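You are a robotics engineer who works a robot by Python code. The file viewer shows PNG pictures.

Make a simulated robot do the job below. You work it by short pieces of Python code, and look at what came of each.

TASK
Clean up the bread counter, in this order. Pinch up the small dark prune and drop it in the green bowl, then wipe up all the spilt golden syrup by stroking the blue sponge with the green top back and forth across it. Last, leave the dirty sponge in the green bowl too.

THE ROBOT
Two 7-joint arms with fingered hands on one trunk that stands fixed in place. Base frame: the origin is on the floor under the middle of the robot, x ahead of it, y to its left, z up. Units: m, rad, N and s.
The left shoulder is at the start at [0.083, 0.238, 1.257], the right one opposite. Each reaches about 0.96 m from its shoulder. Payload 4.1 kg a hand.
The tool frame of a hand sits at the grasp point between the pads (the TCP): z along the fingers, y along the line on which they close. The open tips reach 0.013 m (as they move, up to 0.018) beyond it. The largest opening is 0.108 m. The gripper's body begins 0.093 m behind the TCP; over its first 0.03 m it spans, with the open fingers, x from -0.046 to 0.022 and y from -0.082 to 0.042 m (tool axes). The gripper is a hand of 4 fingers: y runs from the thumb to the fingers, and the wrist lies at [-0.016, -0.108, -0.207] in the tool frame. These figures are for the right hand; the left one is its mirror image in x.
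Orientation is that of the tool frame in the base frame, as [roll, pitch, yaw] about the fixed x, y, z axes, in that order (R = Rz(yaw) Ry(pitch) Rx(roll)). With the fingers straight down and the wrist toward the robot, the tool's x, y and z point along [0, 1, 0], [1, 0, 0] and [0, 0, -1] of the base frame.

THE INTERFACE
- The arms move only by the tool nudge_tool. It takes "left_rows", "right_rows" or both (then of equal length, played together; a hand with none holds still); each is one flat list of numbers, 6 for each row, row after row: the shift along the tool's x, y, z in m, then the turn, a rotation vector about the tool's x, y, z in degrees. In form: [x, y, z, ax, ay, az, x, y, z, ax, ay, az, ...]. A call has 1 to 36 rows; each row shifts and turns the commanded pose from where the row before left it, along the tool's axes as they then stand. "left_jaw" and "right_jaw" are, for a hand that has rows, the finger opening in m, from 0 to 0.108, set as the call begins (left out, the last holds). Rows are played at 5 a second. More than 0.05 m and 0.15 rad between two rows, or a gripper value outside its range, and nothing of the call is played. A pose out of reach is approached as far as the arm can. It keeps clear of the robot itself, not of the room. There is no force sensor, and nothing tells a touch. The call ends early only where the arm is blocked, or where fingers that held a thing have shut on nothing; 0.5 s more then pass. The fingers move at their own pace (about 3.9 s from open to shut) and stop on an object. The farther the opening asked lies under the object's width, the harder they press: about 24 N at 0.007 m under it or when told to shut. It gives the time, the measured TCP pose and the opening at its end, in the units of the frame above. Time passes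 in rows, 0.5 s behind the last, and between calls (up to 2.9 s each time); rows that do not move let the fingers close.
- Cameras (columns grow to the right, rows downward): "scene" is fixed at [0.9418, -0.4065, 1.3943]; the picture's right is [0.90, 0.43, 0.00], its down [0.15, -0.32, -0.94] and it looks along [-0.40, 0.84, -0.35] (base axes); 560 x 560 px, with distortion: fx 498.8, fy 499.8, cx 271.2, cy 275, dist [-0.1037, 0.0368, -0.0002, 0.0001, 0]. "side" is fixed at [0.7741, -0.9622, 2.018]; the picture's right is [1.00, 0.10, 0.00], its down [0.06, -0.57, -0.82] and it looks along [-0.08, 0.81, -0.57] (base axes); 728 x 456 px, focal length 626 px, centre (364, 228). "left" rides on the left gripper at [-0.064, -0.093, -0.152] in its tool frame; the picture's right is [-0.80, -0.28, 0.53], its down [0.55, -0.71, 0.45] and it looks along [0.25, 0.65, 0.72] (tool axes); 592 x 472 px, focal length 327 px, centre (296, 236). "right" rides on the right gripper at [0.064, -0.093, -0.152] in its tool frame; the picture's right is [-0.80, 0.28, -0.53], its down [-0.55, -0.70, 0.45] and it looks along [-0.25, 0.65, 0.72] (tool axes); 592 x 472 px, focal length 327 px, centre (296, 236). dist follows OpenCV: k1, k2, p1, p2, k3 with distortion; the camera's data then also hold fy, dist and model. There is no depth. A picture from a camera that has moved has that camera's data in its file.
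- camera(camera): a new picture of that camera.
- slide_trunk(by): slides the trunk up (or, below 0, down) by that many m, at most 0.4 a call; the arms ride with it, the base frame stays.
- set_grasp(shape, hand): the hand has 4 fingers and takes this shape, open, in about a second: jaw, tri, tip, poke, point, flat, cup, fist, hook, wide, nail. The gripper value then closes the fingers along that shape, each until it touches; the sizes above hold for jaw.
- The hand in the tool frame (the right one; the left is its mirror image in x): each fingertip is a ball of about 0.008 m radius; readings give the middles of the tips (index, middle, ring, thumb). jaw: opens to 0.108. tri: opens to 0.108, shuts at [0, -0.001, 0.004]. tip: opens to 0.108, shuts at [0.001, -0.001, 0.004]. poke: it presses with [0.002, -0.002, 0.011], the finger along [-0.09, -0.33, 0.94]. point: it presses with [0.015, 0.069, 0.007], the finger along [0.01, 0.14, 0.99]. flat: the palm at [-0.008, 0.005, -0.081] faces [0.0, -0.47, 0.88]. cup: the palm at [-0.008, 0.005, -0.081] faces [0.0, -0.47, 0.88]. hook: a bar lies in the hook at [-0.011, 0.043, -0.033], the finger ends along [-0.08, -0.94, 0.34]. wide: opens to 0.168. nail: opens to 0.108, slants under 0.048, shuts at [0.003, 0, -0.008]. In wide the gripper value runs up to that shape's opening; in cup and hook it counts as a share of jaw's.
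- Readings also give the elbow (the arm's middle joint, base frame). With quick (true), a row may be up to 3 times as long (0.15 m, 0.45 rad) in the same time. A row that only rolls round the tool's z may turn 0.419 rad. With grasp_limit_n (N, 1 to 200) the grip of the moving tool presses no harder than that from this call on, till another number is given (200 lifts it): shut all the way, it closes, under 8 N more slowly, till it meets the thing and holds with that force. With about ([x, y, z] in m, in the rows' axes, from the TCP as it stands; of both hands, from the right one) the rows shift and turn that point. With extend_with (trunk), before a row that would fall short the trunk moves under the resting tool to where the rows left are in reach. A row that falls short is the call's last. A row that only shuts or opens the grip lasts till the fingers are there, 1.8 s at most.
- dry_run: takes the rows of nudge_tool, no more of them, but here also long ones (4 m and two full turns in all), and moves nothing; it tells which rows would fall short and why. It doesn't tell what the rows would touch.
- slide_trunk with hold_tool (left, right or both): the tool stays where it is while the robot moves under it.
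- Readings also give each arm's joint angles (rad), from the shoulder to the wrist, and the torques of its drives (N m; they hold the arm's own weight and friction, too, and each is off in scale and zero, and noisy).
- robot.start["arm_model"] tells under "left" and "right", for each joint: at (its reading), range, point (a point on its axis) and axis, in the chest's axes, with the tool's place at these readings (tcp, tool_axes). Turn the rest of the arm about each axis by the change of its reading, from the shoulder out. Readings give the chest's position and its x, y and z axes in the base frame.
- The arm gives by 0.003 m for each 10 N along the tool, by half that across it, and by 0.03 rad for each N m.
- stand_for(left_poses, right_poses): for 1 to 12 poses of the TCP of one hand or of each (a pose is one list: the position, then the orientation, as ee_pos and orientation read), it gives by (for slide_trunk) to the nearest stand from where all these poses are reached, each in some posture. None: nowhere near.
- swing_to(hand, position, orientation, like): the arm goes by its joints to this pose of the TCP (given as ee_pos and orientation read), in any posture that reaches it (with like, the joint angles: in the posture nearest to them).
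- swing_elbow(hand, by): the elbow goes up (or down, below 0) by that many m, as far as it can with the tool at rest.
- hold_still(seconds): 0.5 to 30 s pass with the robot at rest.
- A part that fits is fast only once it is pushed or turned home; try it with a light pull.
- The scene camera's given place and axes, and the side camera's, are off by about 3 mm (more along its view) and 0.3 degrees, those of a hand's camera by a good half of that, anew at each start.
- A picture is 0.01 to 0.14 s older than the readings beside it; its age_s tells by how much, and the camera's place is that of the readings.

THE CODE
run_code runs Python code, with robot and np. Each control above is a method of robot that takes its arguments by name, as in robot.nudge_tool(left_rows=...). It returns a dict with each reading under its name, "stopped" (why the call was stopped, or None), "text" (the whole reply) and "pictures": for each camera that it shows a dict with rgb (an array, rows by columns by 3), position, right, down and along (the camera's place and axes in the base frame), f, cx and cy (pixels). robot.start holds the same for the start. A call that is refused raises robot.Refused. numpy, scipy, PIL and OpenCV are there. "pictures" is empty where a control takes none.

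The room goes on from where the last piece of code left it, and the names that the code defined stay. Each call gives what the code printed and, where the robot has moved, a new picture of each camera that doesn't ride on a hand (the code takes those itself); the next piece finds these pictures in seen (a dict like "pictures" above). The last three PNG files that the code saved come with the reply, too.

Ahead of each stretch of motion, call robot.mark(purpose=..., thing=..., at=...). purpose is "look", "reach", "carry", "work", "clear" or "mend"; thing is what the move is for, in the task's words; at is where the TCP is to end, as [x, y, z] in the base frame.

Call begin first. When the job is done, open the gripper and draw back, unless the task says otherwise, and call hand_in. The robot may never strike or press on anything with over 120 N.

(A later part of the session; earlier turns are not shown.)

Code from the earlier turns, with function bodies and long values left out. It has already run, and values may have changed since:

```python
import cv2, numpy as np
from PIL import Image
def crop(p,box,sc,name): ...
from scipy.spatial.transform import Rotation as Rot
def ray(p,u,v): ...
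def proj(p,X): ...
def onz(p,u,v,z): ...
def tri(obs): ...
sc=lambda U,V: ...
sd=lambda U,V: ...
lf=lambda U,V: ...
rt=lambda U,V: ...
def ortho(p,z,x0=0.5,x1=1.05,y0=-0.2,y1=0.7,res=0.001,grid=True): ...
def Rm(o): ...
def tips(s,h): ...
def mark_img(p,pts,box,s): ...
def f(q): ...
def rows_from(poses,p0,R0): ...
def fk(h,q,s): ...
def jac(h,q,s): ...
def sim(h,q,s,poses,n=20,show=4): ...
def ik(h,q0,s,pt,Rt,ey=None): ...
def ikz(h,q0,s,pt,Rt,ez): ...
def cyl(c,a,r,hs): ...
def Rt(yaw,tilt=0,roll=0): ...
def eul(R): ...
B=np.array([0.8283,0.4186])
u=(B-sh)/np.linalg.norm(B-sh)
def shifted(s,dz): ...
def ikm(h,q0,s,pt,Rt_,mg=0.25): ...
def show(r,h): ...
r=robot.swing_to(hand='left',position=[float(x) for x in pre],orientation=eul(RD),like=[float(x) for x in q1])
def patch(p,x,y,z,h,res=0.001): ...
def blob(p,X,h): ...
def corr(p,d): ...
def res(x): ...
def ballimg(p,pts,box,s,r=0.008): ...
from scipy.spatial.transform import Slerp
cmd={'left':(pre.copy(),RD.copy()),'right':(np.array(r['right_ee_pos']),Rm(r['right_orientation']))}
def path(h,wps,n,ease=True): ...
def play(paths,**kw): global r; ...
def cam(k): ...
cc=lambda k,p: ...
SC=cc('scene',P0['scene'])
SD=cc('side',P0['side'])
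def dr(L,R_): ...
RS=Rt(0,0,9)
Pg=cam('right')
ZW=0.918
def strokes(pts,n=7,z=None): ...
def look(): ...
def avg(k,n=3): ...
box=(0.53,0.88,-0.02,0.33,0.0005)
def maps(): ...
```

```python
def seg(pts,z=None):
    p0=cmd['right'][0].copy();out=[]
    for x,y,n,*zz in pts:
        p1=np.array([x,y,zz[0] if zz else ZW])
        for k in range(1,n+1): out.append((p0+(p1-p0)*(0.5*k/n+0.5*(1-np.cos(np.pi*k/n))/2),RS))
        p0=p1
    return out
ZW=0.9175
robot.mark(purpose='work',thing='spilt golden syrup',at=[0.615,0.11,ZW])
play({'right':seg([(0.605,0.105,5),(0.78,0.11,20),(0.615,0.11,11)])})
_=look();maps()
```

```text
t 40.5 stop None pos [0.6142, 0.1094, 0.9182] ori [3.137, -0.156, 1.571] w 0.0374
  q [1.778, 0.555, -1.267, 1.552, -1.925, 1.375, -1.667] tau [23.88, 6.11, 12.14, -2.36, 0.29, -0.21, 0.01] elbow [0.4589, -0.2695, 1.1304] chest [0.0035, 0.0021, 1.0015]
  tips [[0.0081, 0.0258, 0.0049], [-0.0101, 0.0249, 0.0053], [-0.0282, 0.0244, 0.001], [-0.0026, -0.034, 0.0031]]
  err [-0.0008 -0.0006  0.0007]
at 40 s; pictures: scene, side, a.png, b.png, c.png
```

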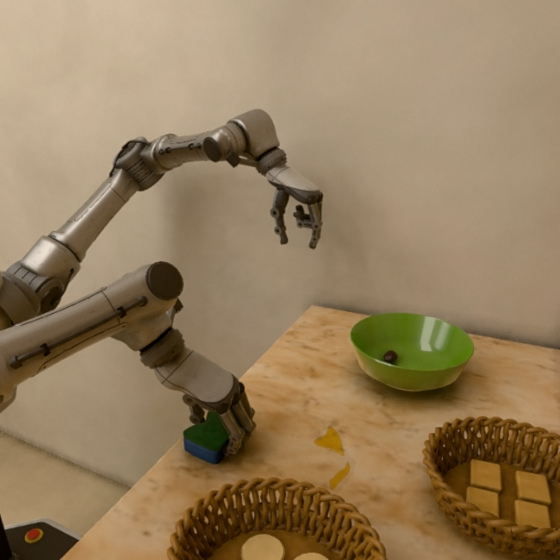

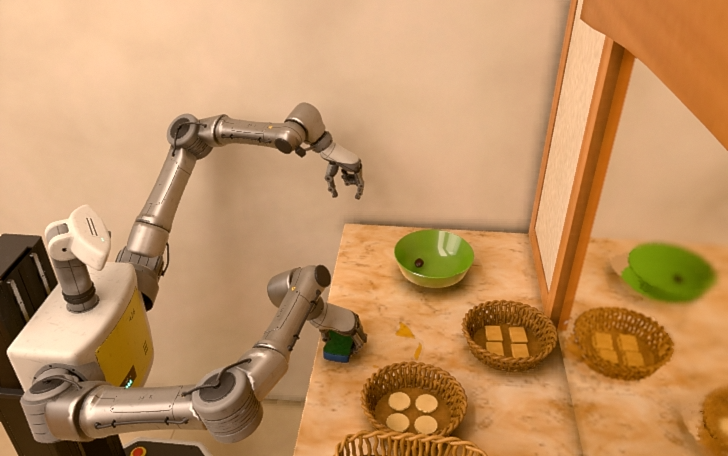

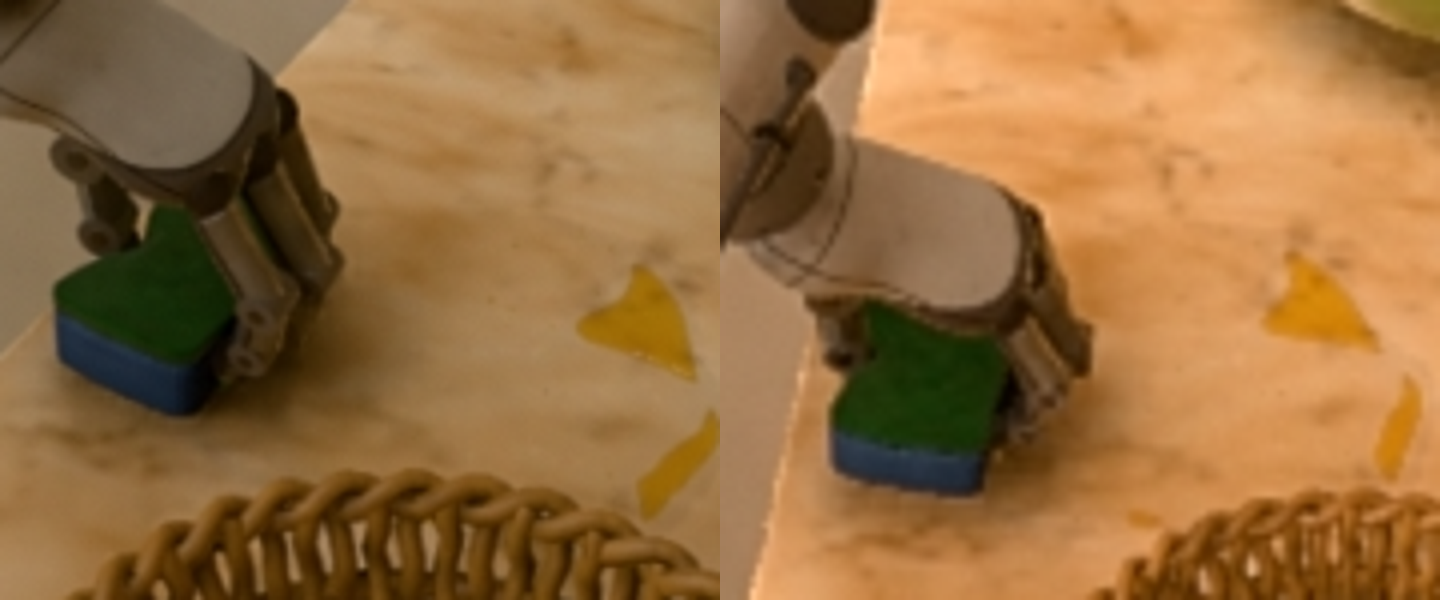

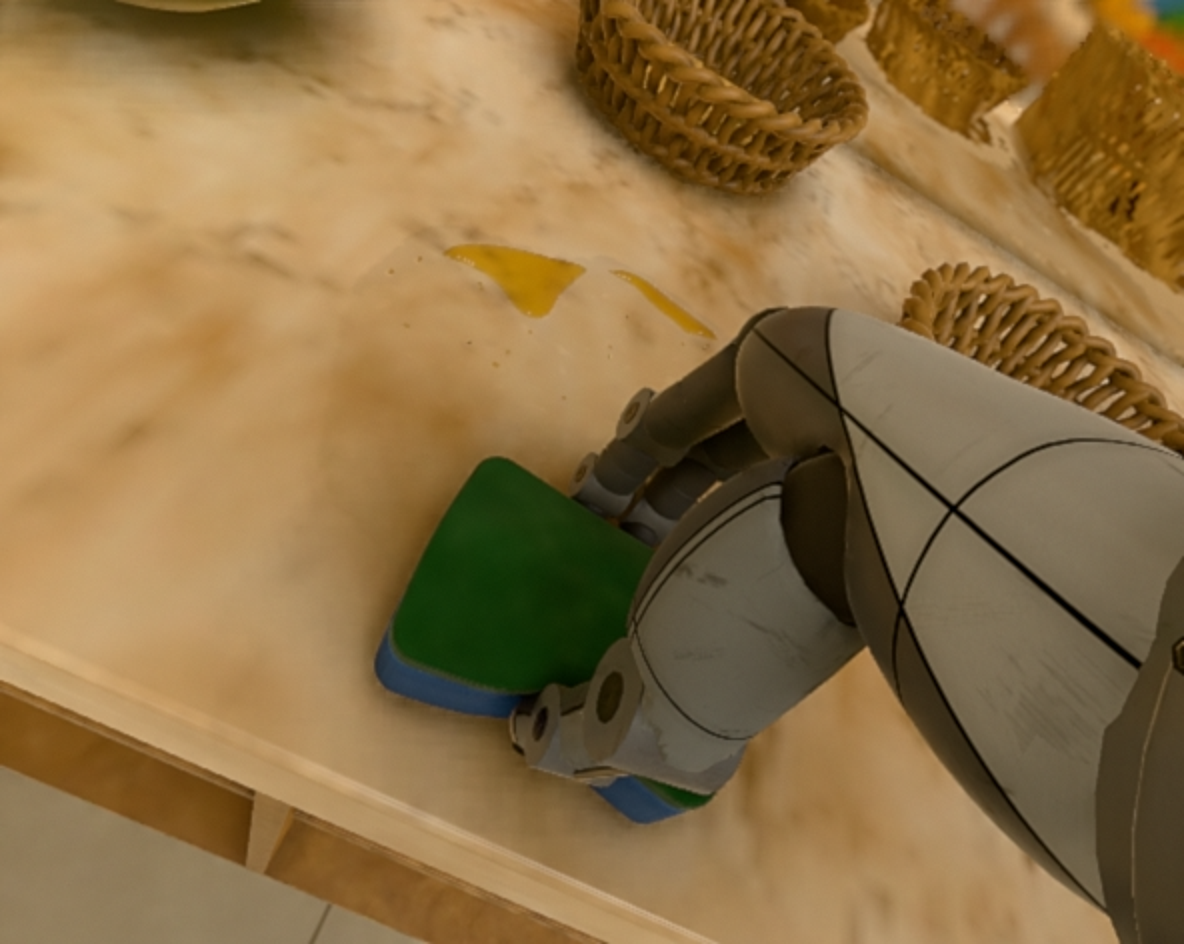

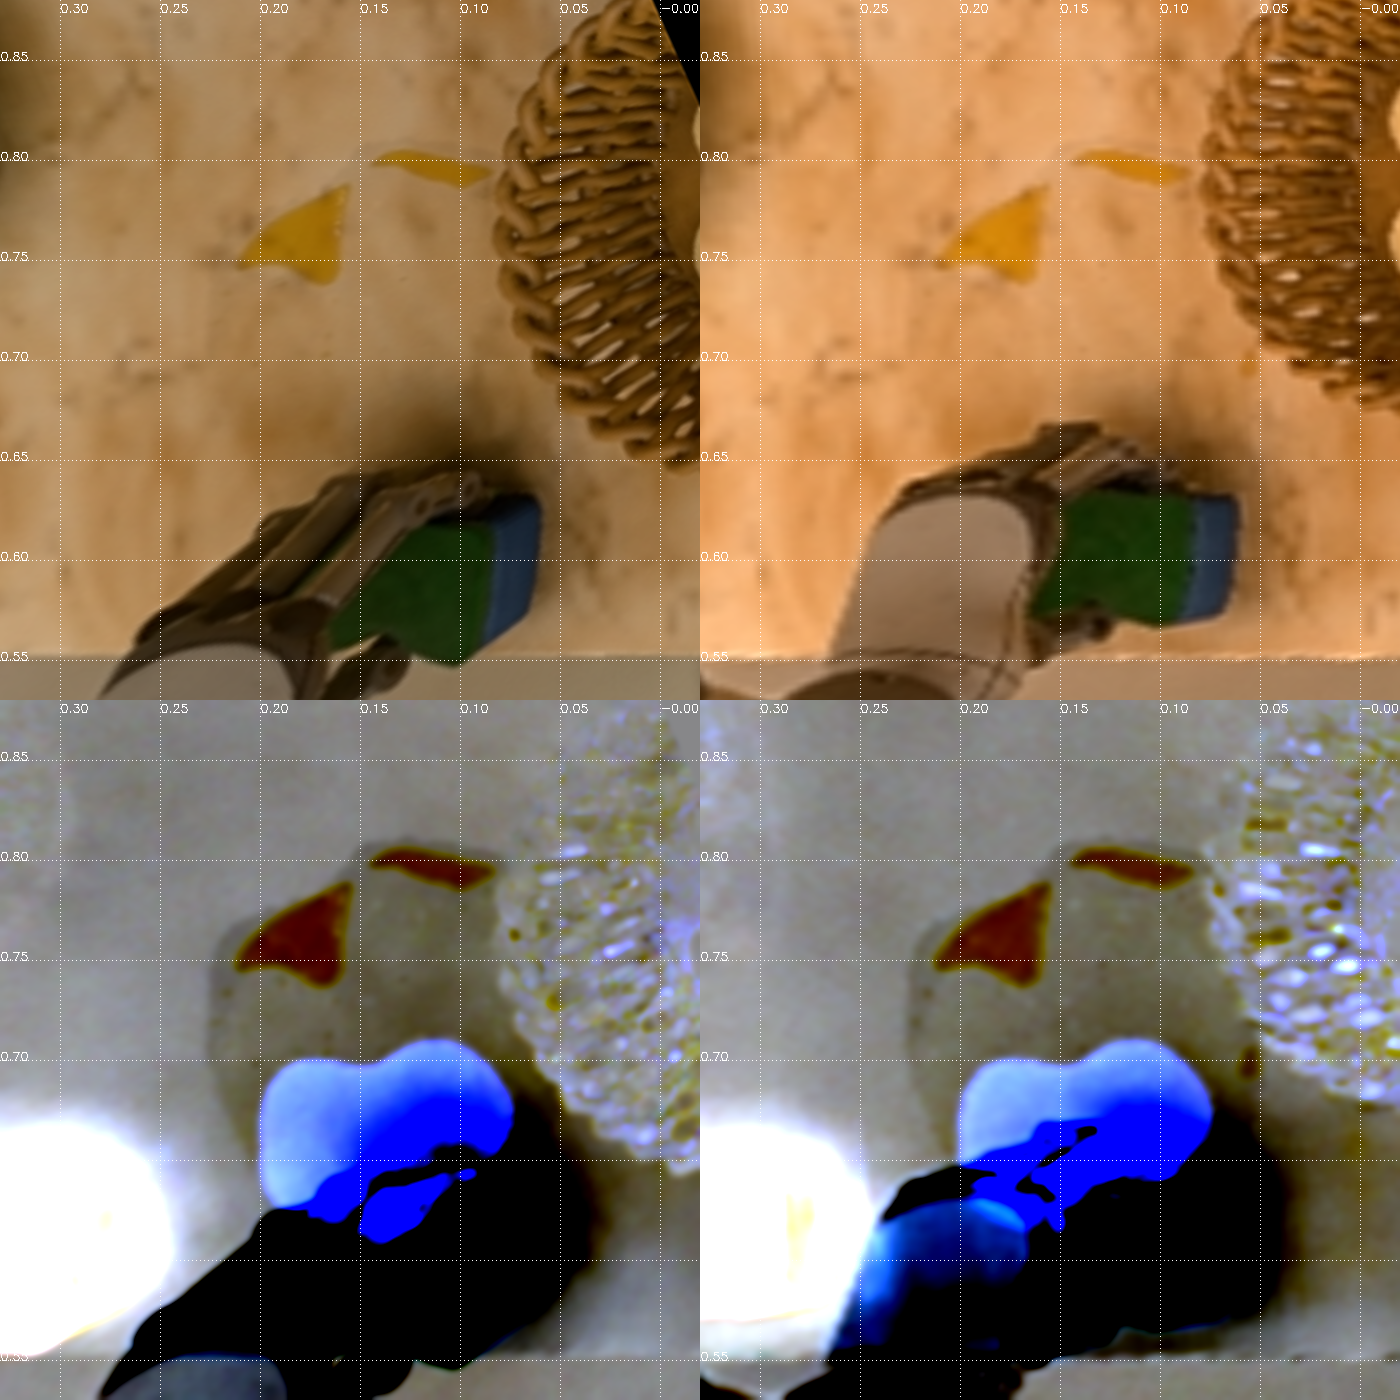

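```python
robot.mark(purpose='work',thing='spilt golden syrup',at=[0.62,0.185,ZW])
W=lambda x,y,dz=0:([x,y,ZW+dz],RS)
def chain(legs):
    keep=cmd['right'];out=[]
    for w,n in legs:
        out+=path('right',w,n);cmd['right']=out[-1]
    cmd['right']=keep;return out
ps=chain([([W(0.655,0.092),W(0.76,0.094),W(0.778,0.103,0.013),W(0.808,0.112,0.013),W(0.812,0.112)],21),([W(0.64,0.12)],14)])
print(dr(None,ps))
play({'right':ps})
assert r['stopped'] is None
play({'right':chain([([W(0.68,0.172),W(0.708,0.184),W(0.725,0.185,0.013),W(0.785,0.185,0.013),W(0.79,0.185)],17),([W(0.62,0.185)],19)])})
_=look();maps()
```

```text
every row is in reach
t 47.9 stop None pos [0.6397, 0.1186, 0.9171] ori [3.137, -0.156, 1.571] w 0.0379
  q [1.782, 0.522, -1.279, 1.447, -1.918, 1.34, -1.731] tau [23.85, 6.9, 11.64, -1.59, 0.53, -0.11, -0.01] elbow [0.4611, -0.2603, 1.125] chest [0.0041, 0.0013, 1.0021]
  tips [[0.0081, 0.0258, 0.0049], [-0.0101, 0.0249, 0.0053], [-0.0287, 0.0259, 0.0013], [-0.0026, -0.034, 0.0031]]
  err [-0.0003 -0.0014 -0.0004]
t 55.4 stop None pos [0.6178, 0.1829, 0.9207] ori [3.137, -0.156, 1.571] w 0.0379
  q [1.836, 0.372, -1.278, 1.349, -1.922, 1.37, -1.677] tau [24.49, 8.71, 12.07, -2.2, 0.14, -0.26, 0.07] elbow [0.4589, -0.2015, 1.1348] chest [0.0033, 0.0025, 1.0034]
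  tips [[0.0081, 0.0258, 0.0049], [-0.0101, 0.0249, 0.0053], [-0.0287, 0.0259, 0.0013], [-0.0026, -0.034, 0.0031]]
  err [-0.0022 -0.0021  0.0032]
at 56 s; pictures: scene, side, a.png, b.png, c.png
```

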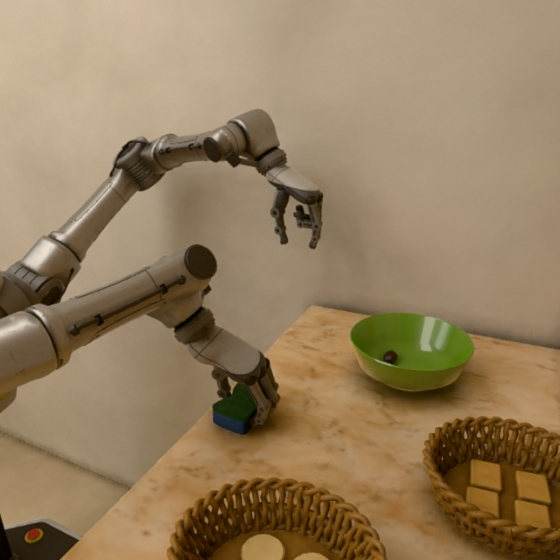

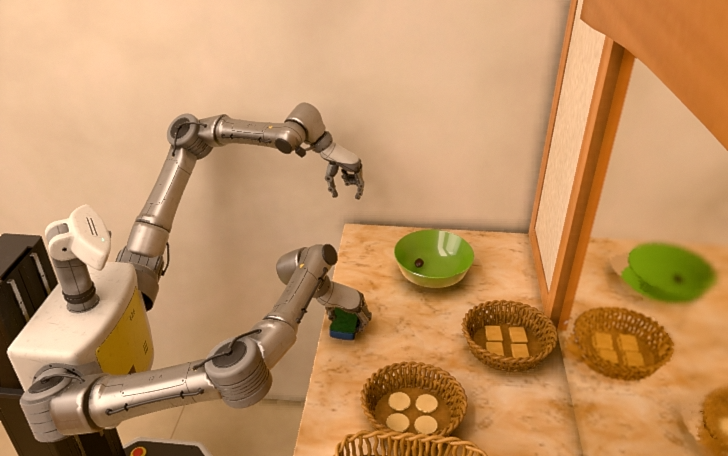

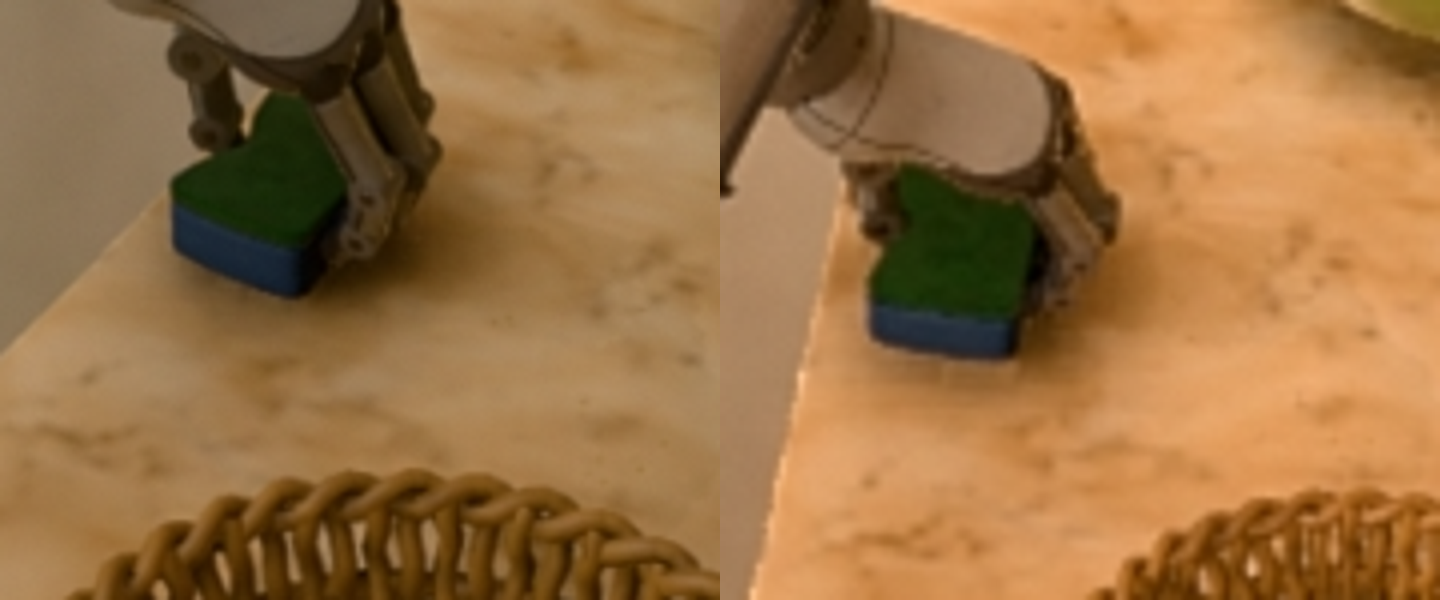

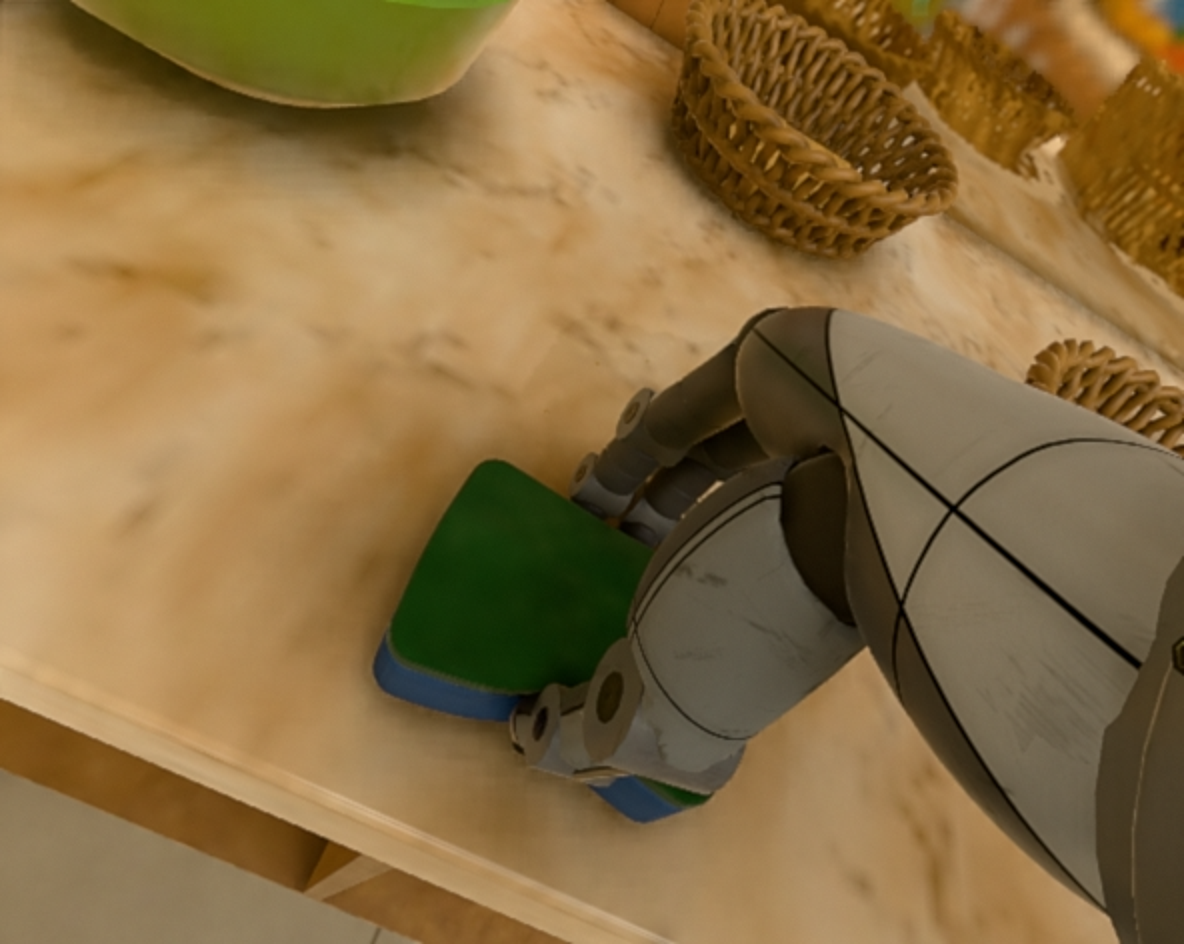

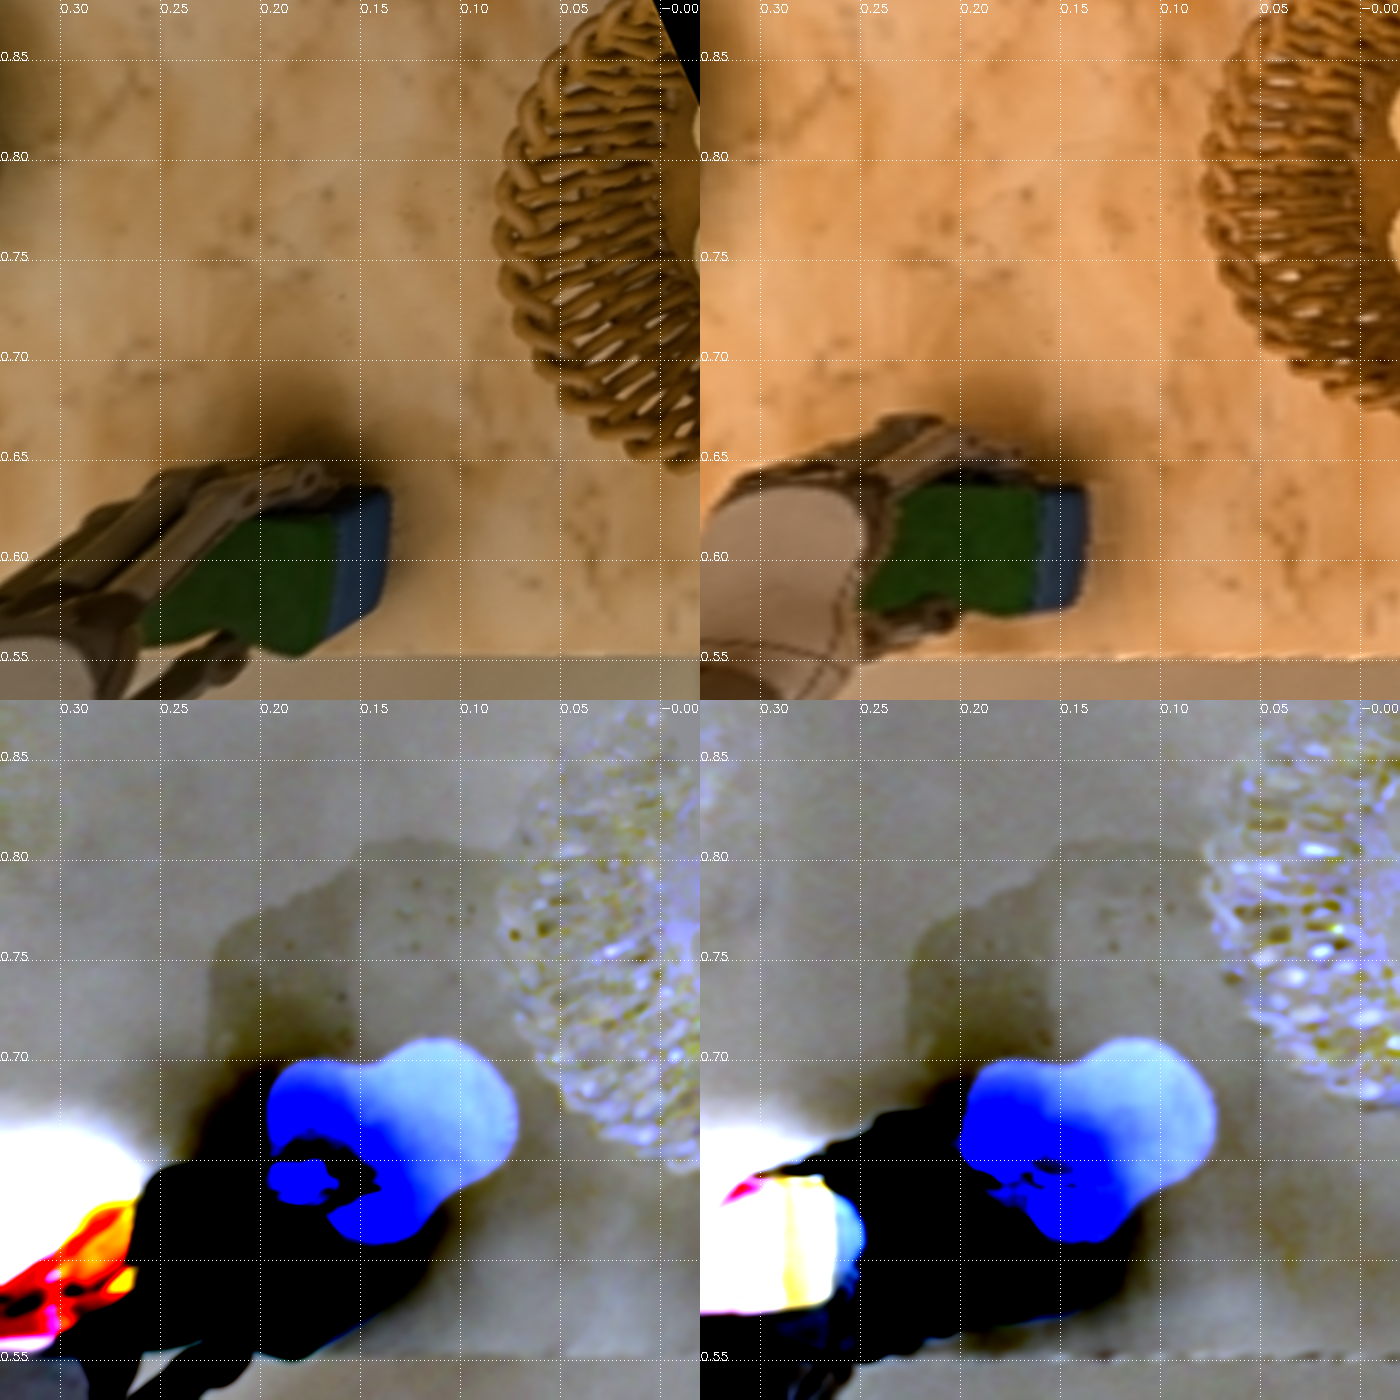

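```python
ZW=0.917
robot.mark(purpose='work',thing='spilt golden syrup',at=[0.62,0.095,ZW])
play({'right':chain([([W(0.77,0.185),W(0.805,0.15),W(0.80,0.103),W(0.77,0.094),W(0.62,0.095)],34)])})
_=look();maps()
```

```text
t 62.9 stop None pos [0.6189, 0.0937, 0.9194] ori [3.137, -0.156, 1.571] w 0.0379
  q [1.768, 0.592, -1.264, 1.569, -1.92, 1.368, -1.686] tau [24.23, 7.04, 12.15, -2.62, 0.21, -0.24, -0.01] elbow [0.456, -0.2858, 1.1325] chest [0.0044, 0.0022, 1.0029]
  tips [[0.0081, 0.0258, 0.0049], [-0.0101, 0.0249, 0.0053], [-0.0287, 0.0259, 0.0013], [-0.0026, -0.034, 0.0031]]
  err [-0.0011 -0.0013  0.0024]
at 63 s; pictures: scene, side, a.png, b.png, c.png
```

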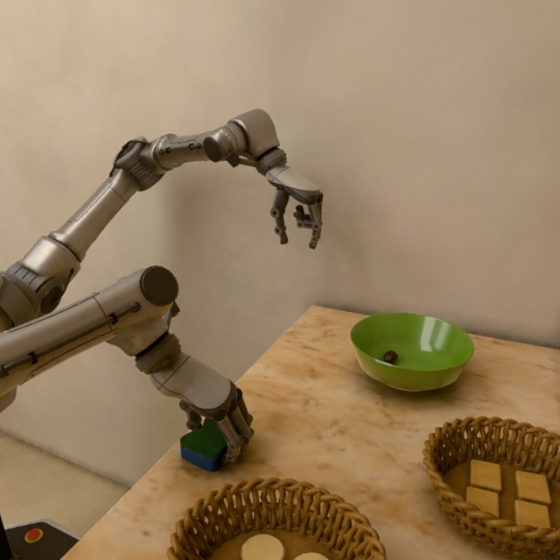

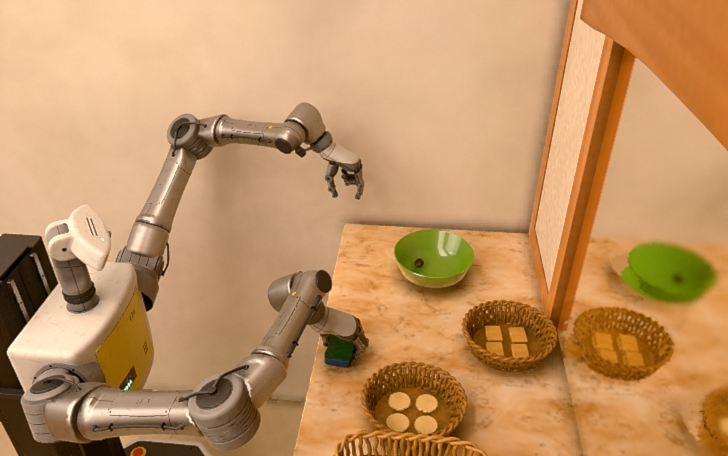

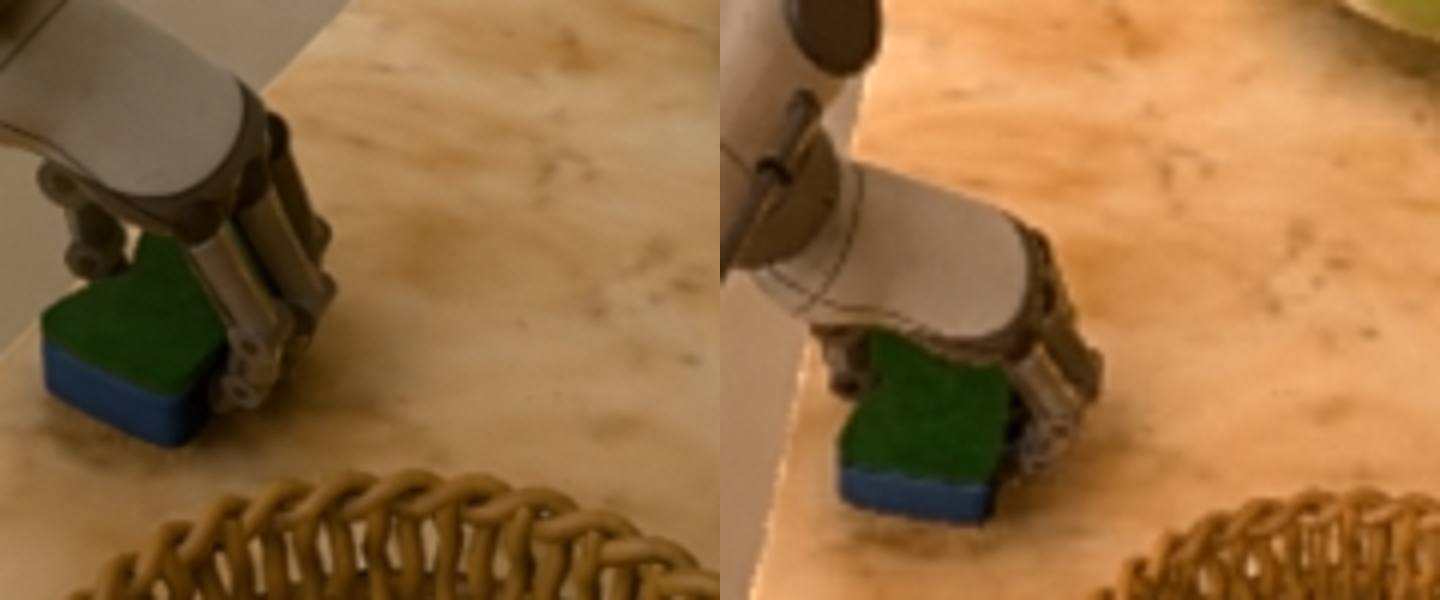

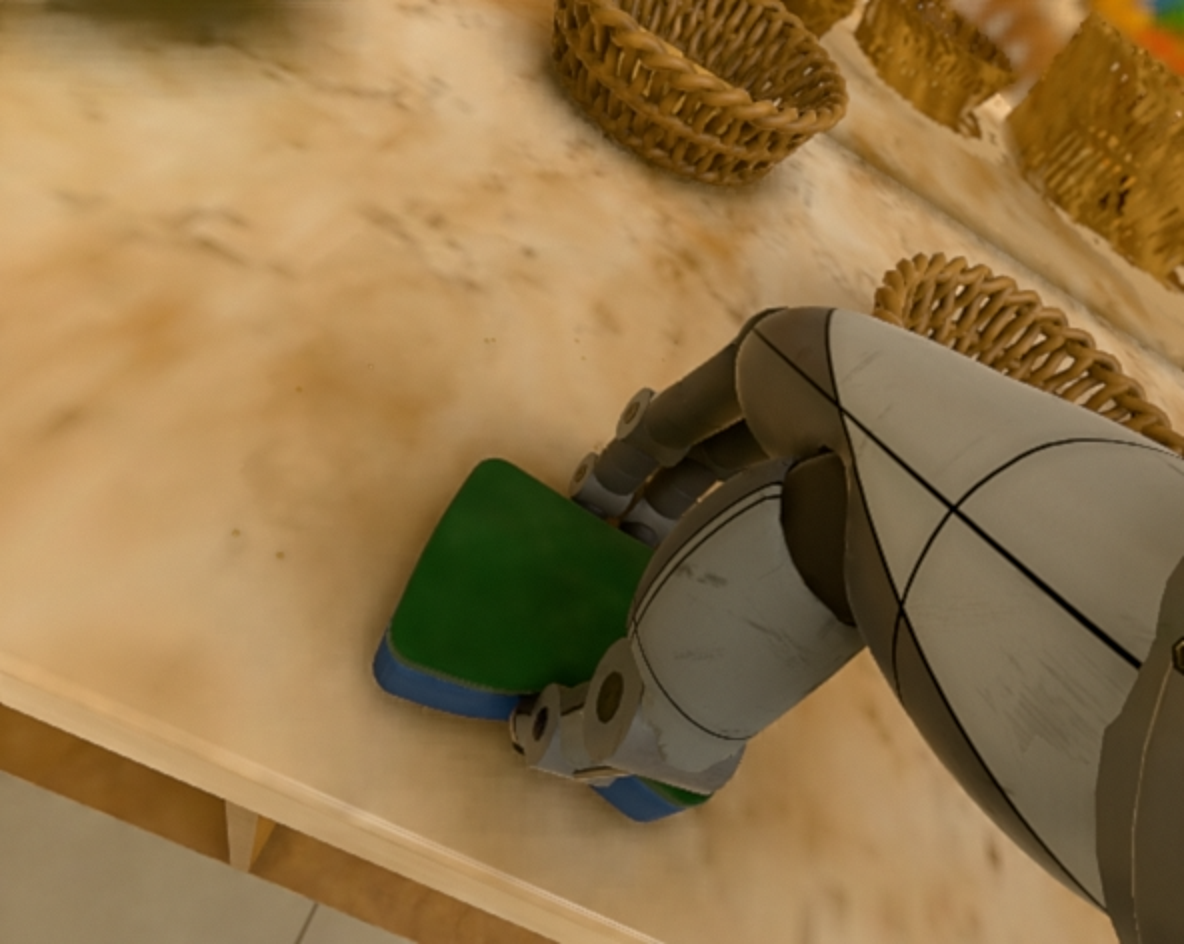

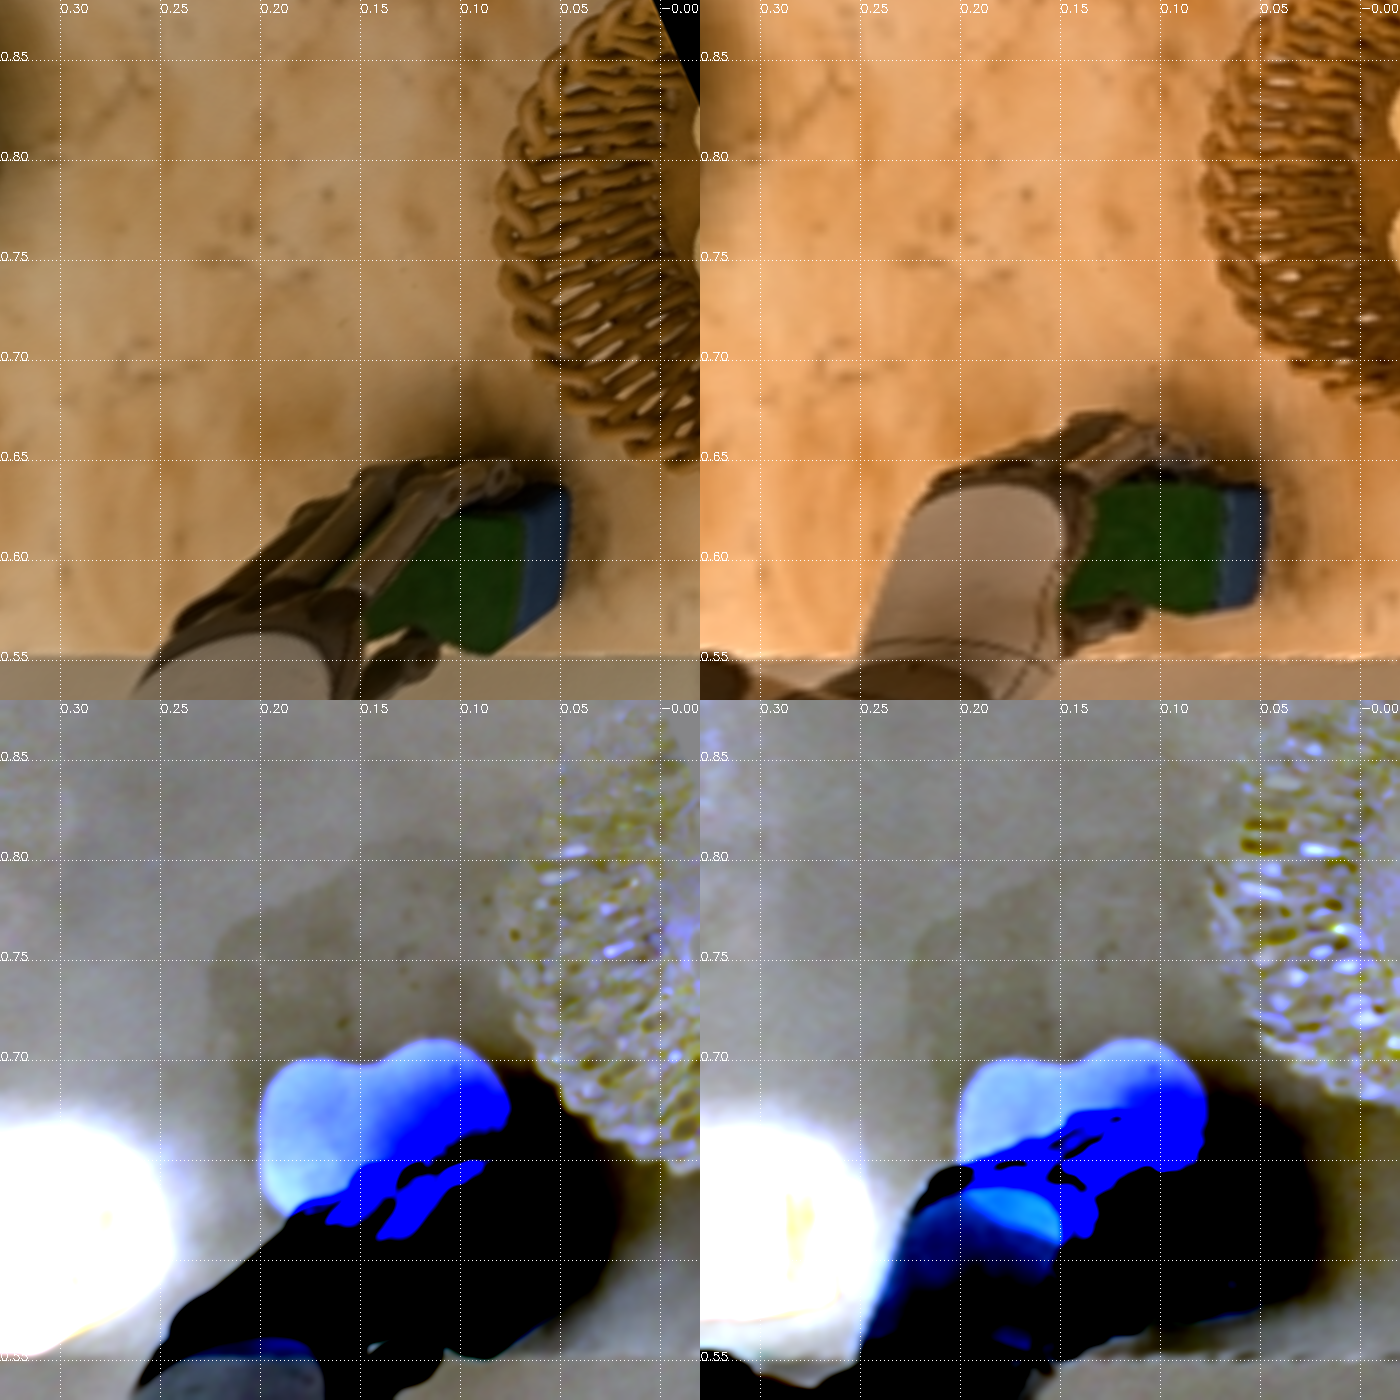

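```python
pc_=cc('right',_[2]);print([np.round(onz(pc_,U/2,V/2,0.899)[:2],3) for U,V in [(235,533),(280,554),(490,340),(300,388),(583,357),(735,335)]])
hand=[(-.005,-.05,.002,.011),(-.005,-.056,-.017,.012),(-.005,-.054,-.045,.016),(-.005,-.04,-.08,.022),(-.03,-.07,-.12,.02),(.01,-.07,-.12,.02),(-.028,.05,0,.01),(-.035,.05,-.04,.012),(-.038,.025,-.075,.014),(-.036,-.02,-.1,.016),(.064,-.093,-.152,.025),(-.016,-.108,-.207,.075)]
hand=np.array(hand)
spc=RS.T@np.array([-0.008,-0.001,-0.005])
sp=np.array([spc+RS.T@np.array([a*.031,b*.046,c*.015]) for a in (-1,0,1) for b in (-1,0,1) for c in (-1,1)])
prof=np.array([[0,0.905],[0.05,0.907],[0.089,0.925],[0.107,0.974]])
profp=np.vstack([np.linspace(prof[i],prof[i+1],30) for i in range(3)])
def bd(X):
    rz=np.c_[np.linalg.norm(X[:,:2]-B,axis=1),X[:,2]]
    return np.linalg.norm(rz[:,None]-profp[None],axis=2).min(1)
shR=np.array([0.083,-0.236,1.007]);out=[]
for yaw in [25,30,35,40]:
 for tilt in [30,35,40,45,50,55]:
  for roll in [0,9,20]:
   R=Rt(yaw,tilt,roll)
   for rr in np.arange(0.04,0.08,0.005):
    for z in np.arange(0.96,1.03,0.005):
     p=np.r_[B-u*rr,z];w=p+R@np.array([-.016,-.108,-.207]);d=np.linalg.norm(w-shR)
     if d>0.716: continue
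     ch=(bd(p+hand[:,:3]@R.T)-hand[:,3]).min();X=p+sp@R.T;cs=bd(X).min()
     if ch>0.008 and cs>0.004:
        c=p+R@spc;out.append((c[2]+np.linalg.norm(c[:2]-B),yaw,tilt,roll,rr,z,d,ch,cs,np.linalg.norm(c[:2]-B),X[:,2].min(),np.linalg.norm(X[:,:2]-B,axis=1).max()));break
out.sort();print(np.array(out[:12]))
for o in out[:5]:
    print(dr(None,[W(0.76,0.15),([0.74,0.26,1.02],Rt(25,30,9)),(list(B-u*(o[4]+0.01))+[1.03],Rt(*o[1:4])),(list(B-u*o[4])+[o[5]],Rt(*o[1:4]))]))
```

```text
[array([0.601, 0.188]), array([0.601, 0.175]), array([0.717, 0.16 ]), array([0.654, 0.201]), array([0.736, 0.124]), array([0.809, 0.06 ])]
[[ 1.0287 25.     40.     20.      0.075   0.96    0.6979  0.0095  0.0042  0.0777  0.913   0.1236]
 [ 1.035  40.     35.      9.      0.075   0.965   0.7156  0.0099  0.0048  0.0787  0.9262  0.1228]
 [ 1.0354 40.     35.      0.      0.075   0.965   0.7126  0.0101  0.0044  0.0789  0.9207  0.1258]
 [ 1.0405 35.     35.      0.      0.075   0.97    0.7128  0.0085  0.0044  0.079   0.9257  0.1279]
 [ 1.0613 30.     55.      9.      0.045   1.025   0.716   0.0096  0.0283  0.0457  0.9816  0.0933]
 [ 1.0671 30.     50.      9.      0.05    1.025   0.7157  0.0081  0.0266  0.0515  0.9823  0.0996]
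 [ 1.0709 25.     55.     20.      0.05    1.03    0.7114  0.0099  0.0276  0.0504  0.9816  0.0944]
 [ 1.0709 30.     55.     20.      0.05    1.03    0.7151  0.0099  0.0285  0.0504  0.9816  0.0924]
 [ 1.0712 35.     55.      9.      0.05    1.03    0.7128  0.0103  0.0318  0.0506  0.9866  0.0959]
 [ 1.0713 30.     55.      9.      0.05    1.03    0.7113  0.0103  0.0306  0.0507  0.9866  0.0978]
 [ 1.0713 25.     55.      9.      0.05    1.03    0.7122  0.0104  0.0284  0.0508  0.9866  0.0995]
 [ 1.0714 40.     55.      0.      0.05    1.03    0.7122  0.0106  0.0317  0.0507  0.9827  0.098 ]]
every row is in reach
right hand would fall short: row 4 (row 4: joint 7 at its end (1 is at the shoulder); short by 0.049 m and 0.0 rad; another posture of the arm reaches the last pose; with extend_with the robot looks for a place from which the rows are in reach)
every row is in reach
every row is in reach
right hand would fall short: row 4 (row 4: the arm would meet the robot's body; short by 0.007 m and 0.0 rad; another posture of the arm reaches the last pose; with extend_with the robot looks for a place from which the rows are in reach)
at 63 s; pictures: scene, side
```

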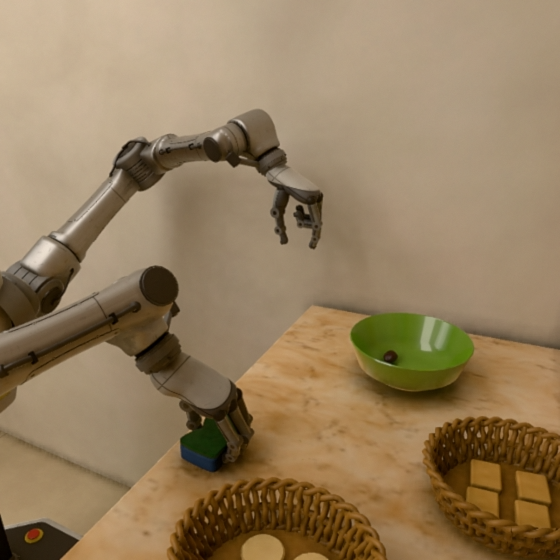

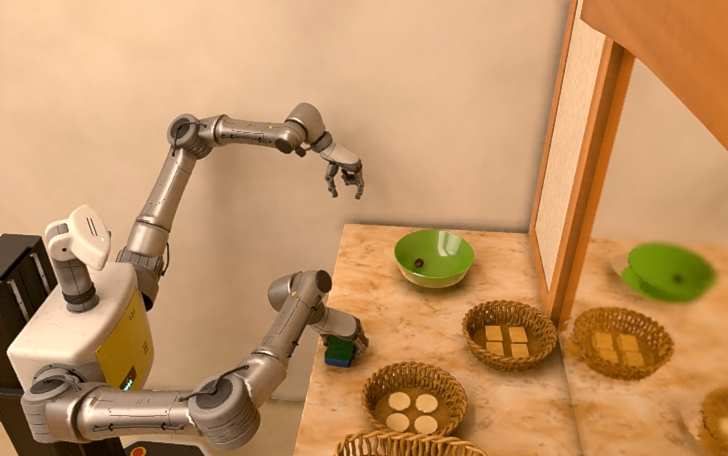

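```python
def sbd(X):
    rr=np.linalg.norm(X[:,:2]-B,axis=1);d=bd(X)
    bad=(X[:,2]<0.974)&(rr>np.interp(X[:,2],prof[:,1],prof[:,0]))
    return np.where(bad,-d,d)
hd=np.vstack([np.linspace(hand[0],hand[1],3),np.linspace(hand[1],hand[2],4),np.linspace(hand[2],hand[3],4),hand[4:-1]])
sp=np.array([spc+RS.T@np.array([a*.031,b*.046,c*.015]) for a in (-1,0,1) for b in np.linspace(-1,1,7) for c in (-1,0,1)])
out=[]
for yaw in range(-10,45,10):
 for tilt in range(20,60,5):
  for roll in range(0,60,10):
   R=Rt(yaw,tilt,roll);st=np.degrees(np.arccos((R@RS.T)[2,2]))
   if st>56: continue
   for rr in np.arange(0.045,0.066,0.005):
    for z in np.arange(0.98,1.04,0.005):
     p=np.r_[B-u*rr+0.012*np.array([u[1],-u[0]]),z];w=p+R@np.array([-.016,-.108,-.207]);d=np.linalg.norm(w-shR)
     if d>0.714: continue
     ch=(sbd(p+hd[:,:3]@R.T)-hd[:,3]).min();X=p+sp@R.T;cs=sbd(X).min()
     if ch>0.008 and cs>0.005:
        c=p+R@spc;out.append((c[2]+np.linalg.norm(c[:2]-B),yaw,tilt,roll,*p,st,d,ch,cs,np.linalg.norm(c[:2]-B),X[:,2].min(),np.linalg.norm(X[:,:2]-B,axis=1).max()));break
out.sort();print(np.round(np.array(out[:14]),3))
def tobowl(o):
    R=Rt(*o[1:4]);p=np.array(o[4:7]);Rh=Slerp([0,1],Rot.from_matrix([RS,R]))(0.6).as_matrix()
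    return [([0.755,0.16,0.955],RS),([0.755,0.25,1.035],Rh),(p+[-0.015,-0.03,0.022],R),(p,R)]
for o in out[:8]: print(o[1:4],dr(None,chain([([W(0.76,0.15)],4),(tobowl(o),20)])))
```

```text
[[  1.062 -10.     40.     50.      0.799   0.377   1.02   54.68    0.711   0.008   0.012   0.051   0.96    0.096]
 [  1.063 -10.     35.     50.      0.799   0.377   1.02   51.814   0.713   0.011   0.011   0.051   0.96    0.097]
 [  1.067   0.     45.     40.      0.799   0.377   1.025  52.691   0.711   0.01    0.015   0.051   0.968   0.099]
 [  1.068 -10.     35.     50.      0.795   0.373   1.02   51.814   0.708   0.009   0.007   0.056   0.96    0.102]
 [  1.068   0.     40.     50.      0.799   0.377   1.025  54.68    0.712   0.011   0.014   0.051   0.965   0.095]
 [  1.069 -10.     30.     50.      0.795   0.373   1.02   49.187   0.712   0.013   0.007   0.056   0.961   0.104]
 [  1.069   0.     30.     50.      0.795   0.373   1.02   49.187   0.714   0.011   0.007   0.057   0.961   0.104]
 [  1.072 -10.     45.     40.      0.795   0.373   1.025  52.691   0.713   0.009   0.013   0.056   0.968   0.104]
 [  1.072 -10.     40.     50.      0.795   0.373   1.025  54.68    0.706   0.01    0.01    0.056   0.965   0.101]
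 [  1.072  10.     55.     20.      0.799   0.377   1.03   55.734   0.714   0.011   0.021   0.052   0.982   0.103]
 [  1.072  20.     55.     20.      0.799   0.377   1.03   55.734   0.71    0.01    0.022   0.052   0.982   0.101]
 [  1.072  10.     50.     30.      0.799   0.377   1.03   53.123   0.711   0.012   0.021   0.052   0.977   0.101]
 [  1.073  30.     55.     10.      0.799   0.377   1.03   55.006   0.712   0.01    0.024   0.052   0.986   0.103]
 [  1.073   0.     40.     50.      0.795   0.373   1.025  54.68    0.707   0.009   0.011   0.056   0.965   0.1  ]]
(-10, 40, 50) every row is in reach
(-10, 35, 50) every row is in reach
(0, 45, 40) every row is in reach
(-10, 35, 50) every row is in reach
(0, 40, 50) every row is in reach
(-10, 30, 50) every row is in reach
(0, 30, 50) every row is in reach
(-10, 45, 40) right hand would fall short: row 23, 24 (row 23: the arm would meet the robot's body; short by 0.006 m and 0.0 rad; no clear posture reaches the last pose from here; with extend_with the robot looks for a place from which the rows are in reach)
at 63 s; pictures: scene, side
```

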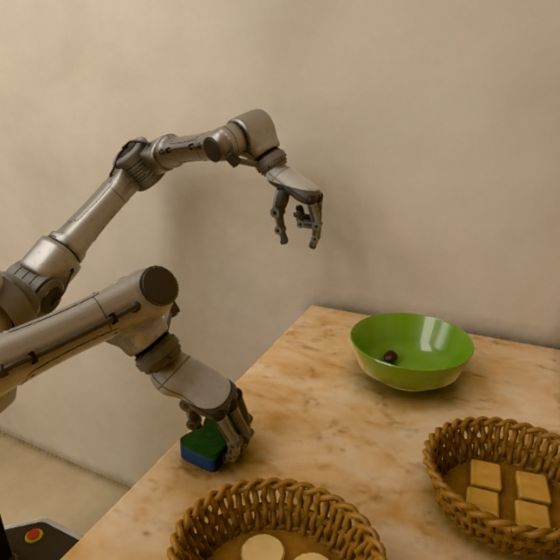

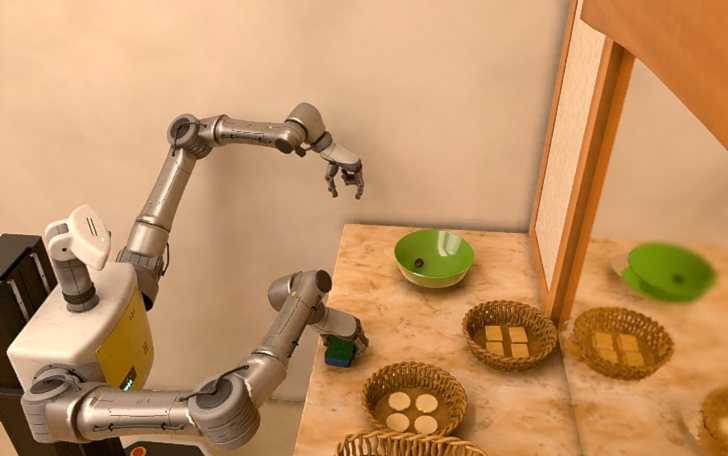

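```python
RB=Rt(0,40,50);pB=np.array([0.799,0.377,1.025]);Rh=Slerp([0,1],Rot.from_matrix([RS,RB]))([0.06,0.6]).as_matrix()
legs=[([W(0.614,0.15),W(0.635,0.168),W(0.765,0.15)],18),([([0.765,0.165,0.96],Rh[0]),([0.762,0.25,1.05],Rh[1]),(pB+[-0.015,-0.028,0.032],RB),(pB,RB)],18)]
ps=chain(legs)
cl=[(min(bd(p+sp@R.T).min(),(bd(p+hd[:,:3]@R.T)-hd[:,3]).min()),(p+sp@R.T)[:,2].min()) for p,R in ps[18:]]
print(np.round(np.array(cl).T,3));t=dr(None,ps);print(t)
assert t.startswith('every row') and min(c[0] for c in cl)>0.008
robot.mark(purpose='work',thing='spilt golden syrup',at=[0.765,0.15,ZW])
play({'right':ps[:18]})
robot.mark(purpose='carry',thing='dirty sponge',at=[float(x) for x in pB])
play({'right':ps[18:]})
maps();crop(cam('left'),(0,0,592,472),2,'a.png');crop(cam('right'),(0,0,592,472),2,'b.png')
```

```text
[[0.124 0.117 0.11  0.101 0.089 0.08  0.076 0.079 0.081 0.078 0.07  0.057 0.041 0.027 0.023 0.022 0.017 0.011]
 [0.904 0.916 0.93  0.942 0.955 0.968 0.982 0.993 0.999 1.    1.    0.999 0.998 0.998 0.997 0.986 0.973 0.965]]
every row is in reach
t 66.8 stop None pos [0.7641, 0.1513, 0.9194] ori [3.14, -0.158, 1.571] w 0.0379
  q [1.772, 0.291, -1.246, 0.808, -1.874, 1.199, -2.15] tau [27.0, 9.36, 9.59, -1.3, 0.31, -0.7, 0.08] elbow [0.4621, -0.1733, 1.1016] chest [0.0048, 0.0026, 1.0029]
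  tips [[0.0081, 0.0258, 0.0049], [-0.0101, 0.0249, 0.0053], [-0.0287, 0.0259, 0.0013], [-0.0026, -0.034, 0.0031]]
  err [-0.0009  0.0013  0.0024]
t 71.6 stop None pos [0.7961, 0.3766, 1.029] ori [2.221, -0.627, 2.229] w 0.0379
  q [1.763, -0.016, -1.066, 0.597, -2.752, 0.335, -1.442] tau [26.4, 9.96, 8.47, 0.57, 0.19, -0.66, -0.02] elbow [0.4373, -0.0696, 1.0635] chest [0.0041, 0.0022, 1.0023]
  tips [[0.0081, 0.0258, 0.0049], [-0.0101, 0.0249, 0.0053], [-0.0287, 0.0259, 0.0013], [-0.0026, -0.034, 0.0031]]
  err [-0.0029 -0.0004  0.004 ]
at 72 s; pictures: scene, side, c.png, a.png, b.png
```

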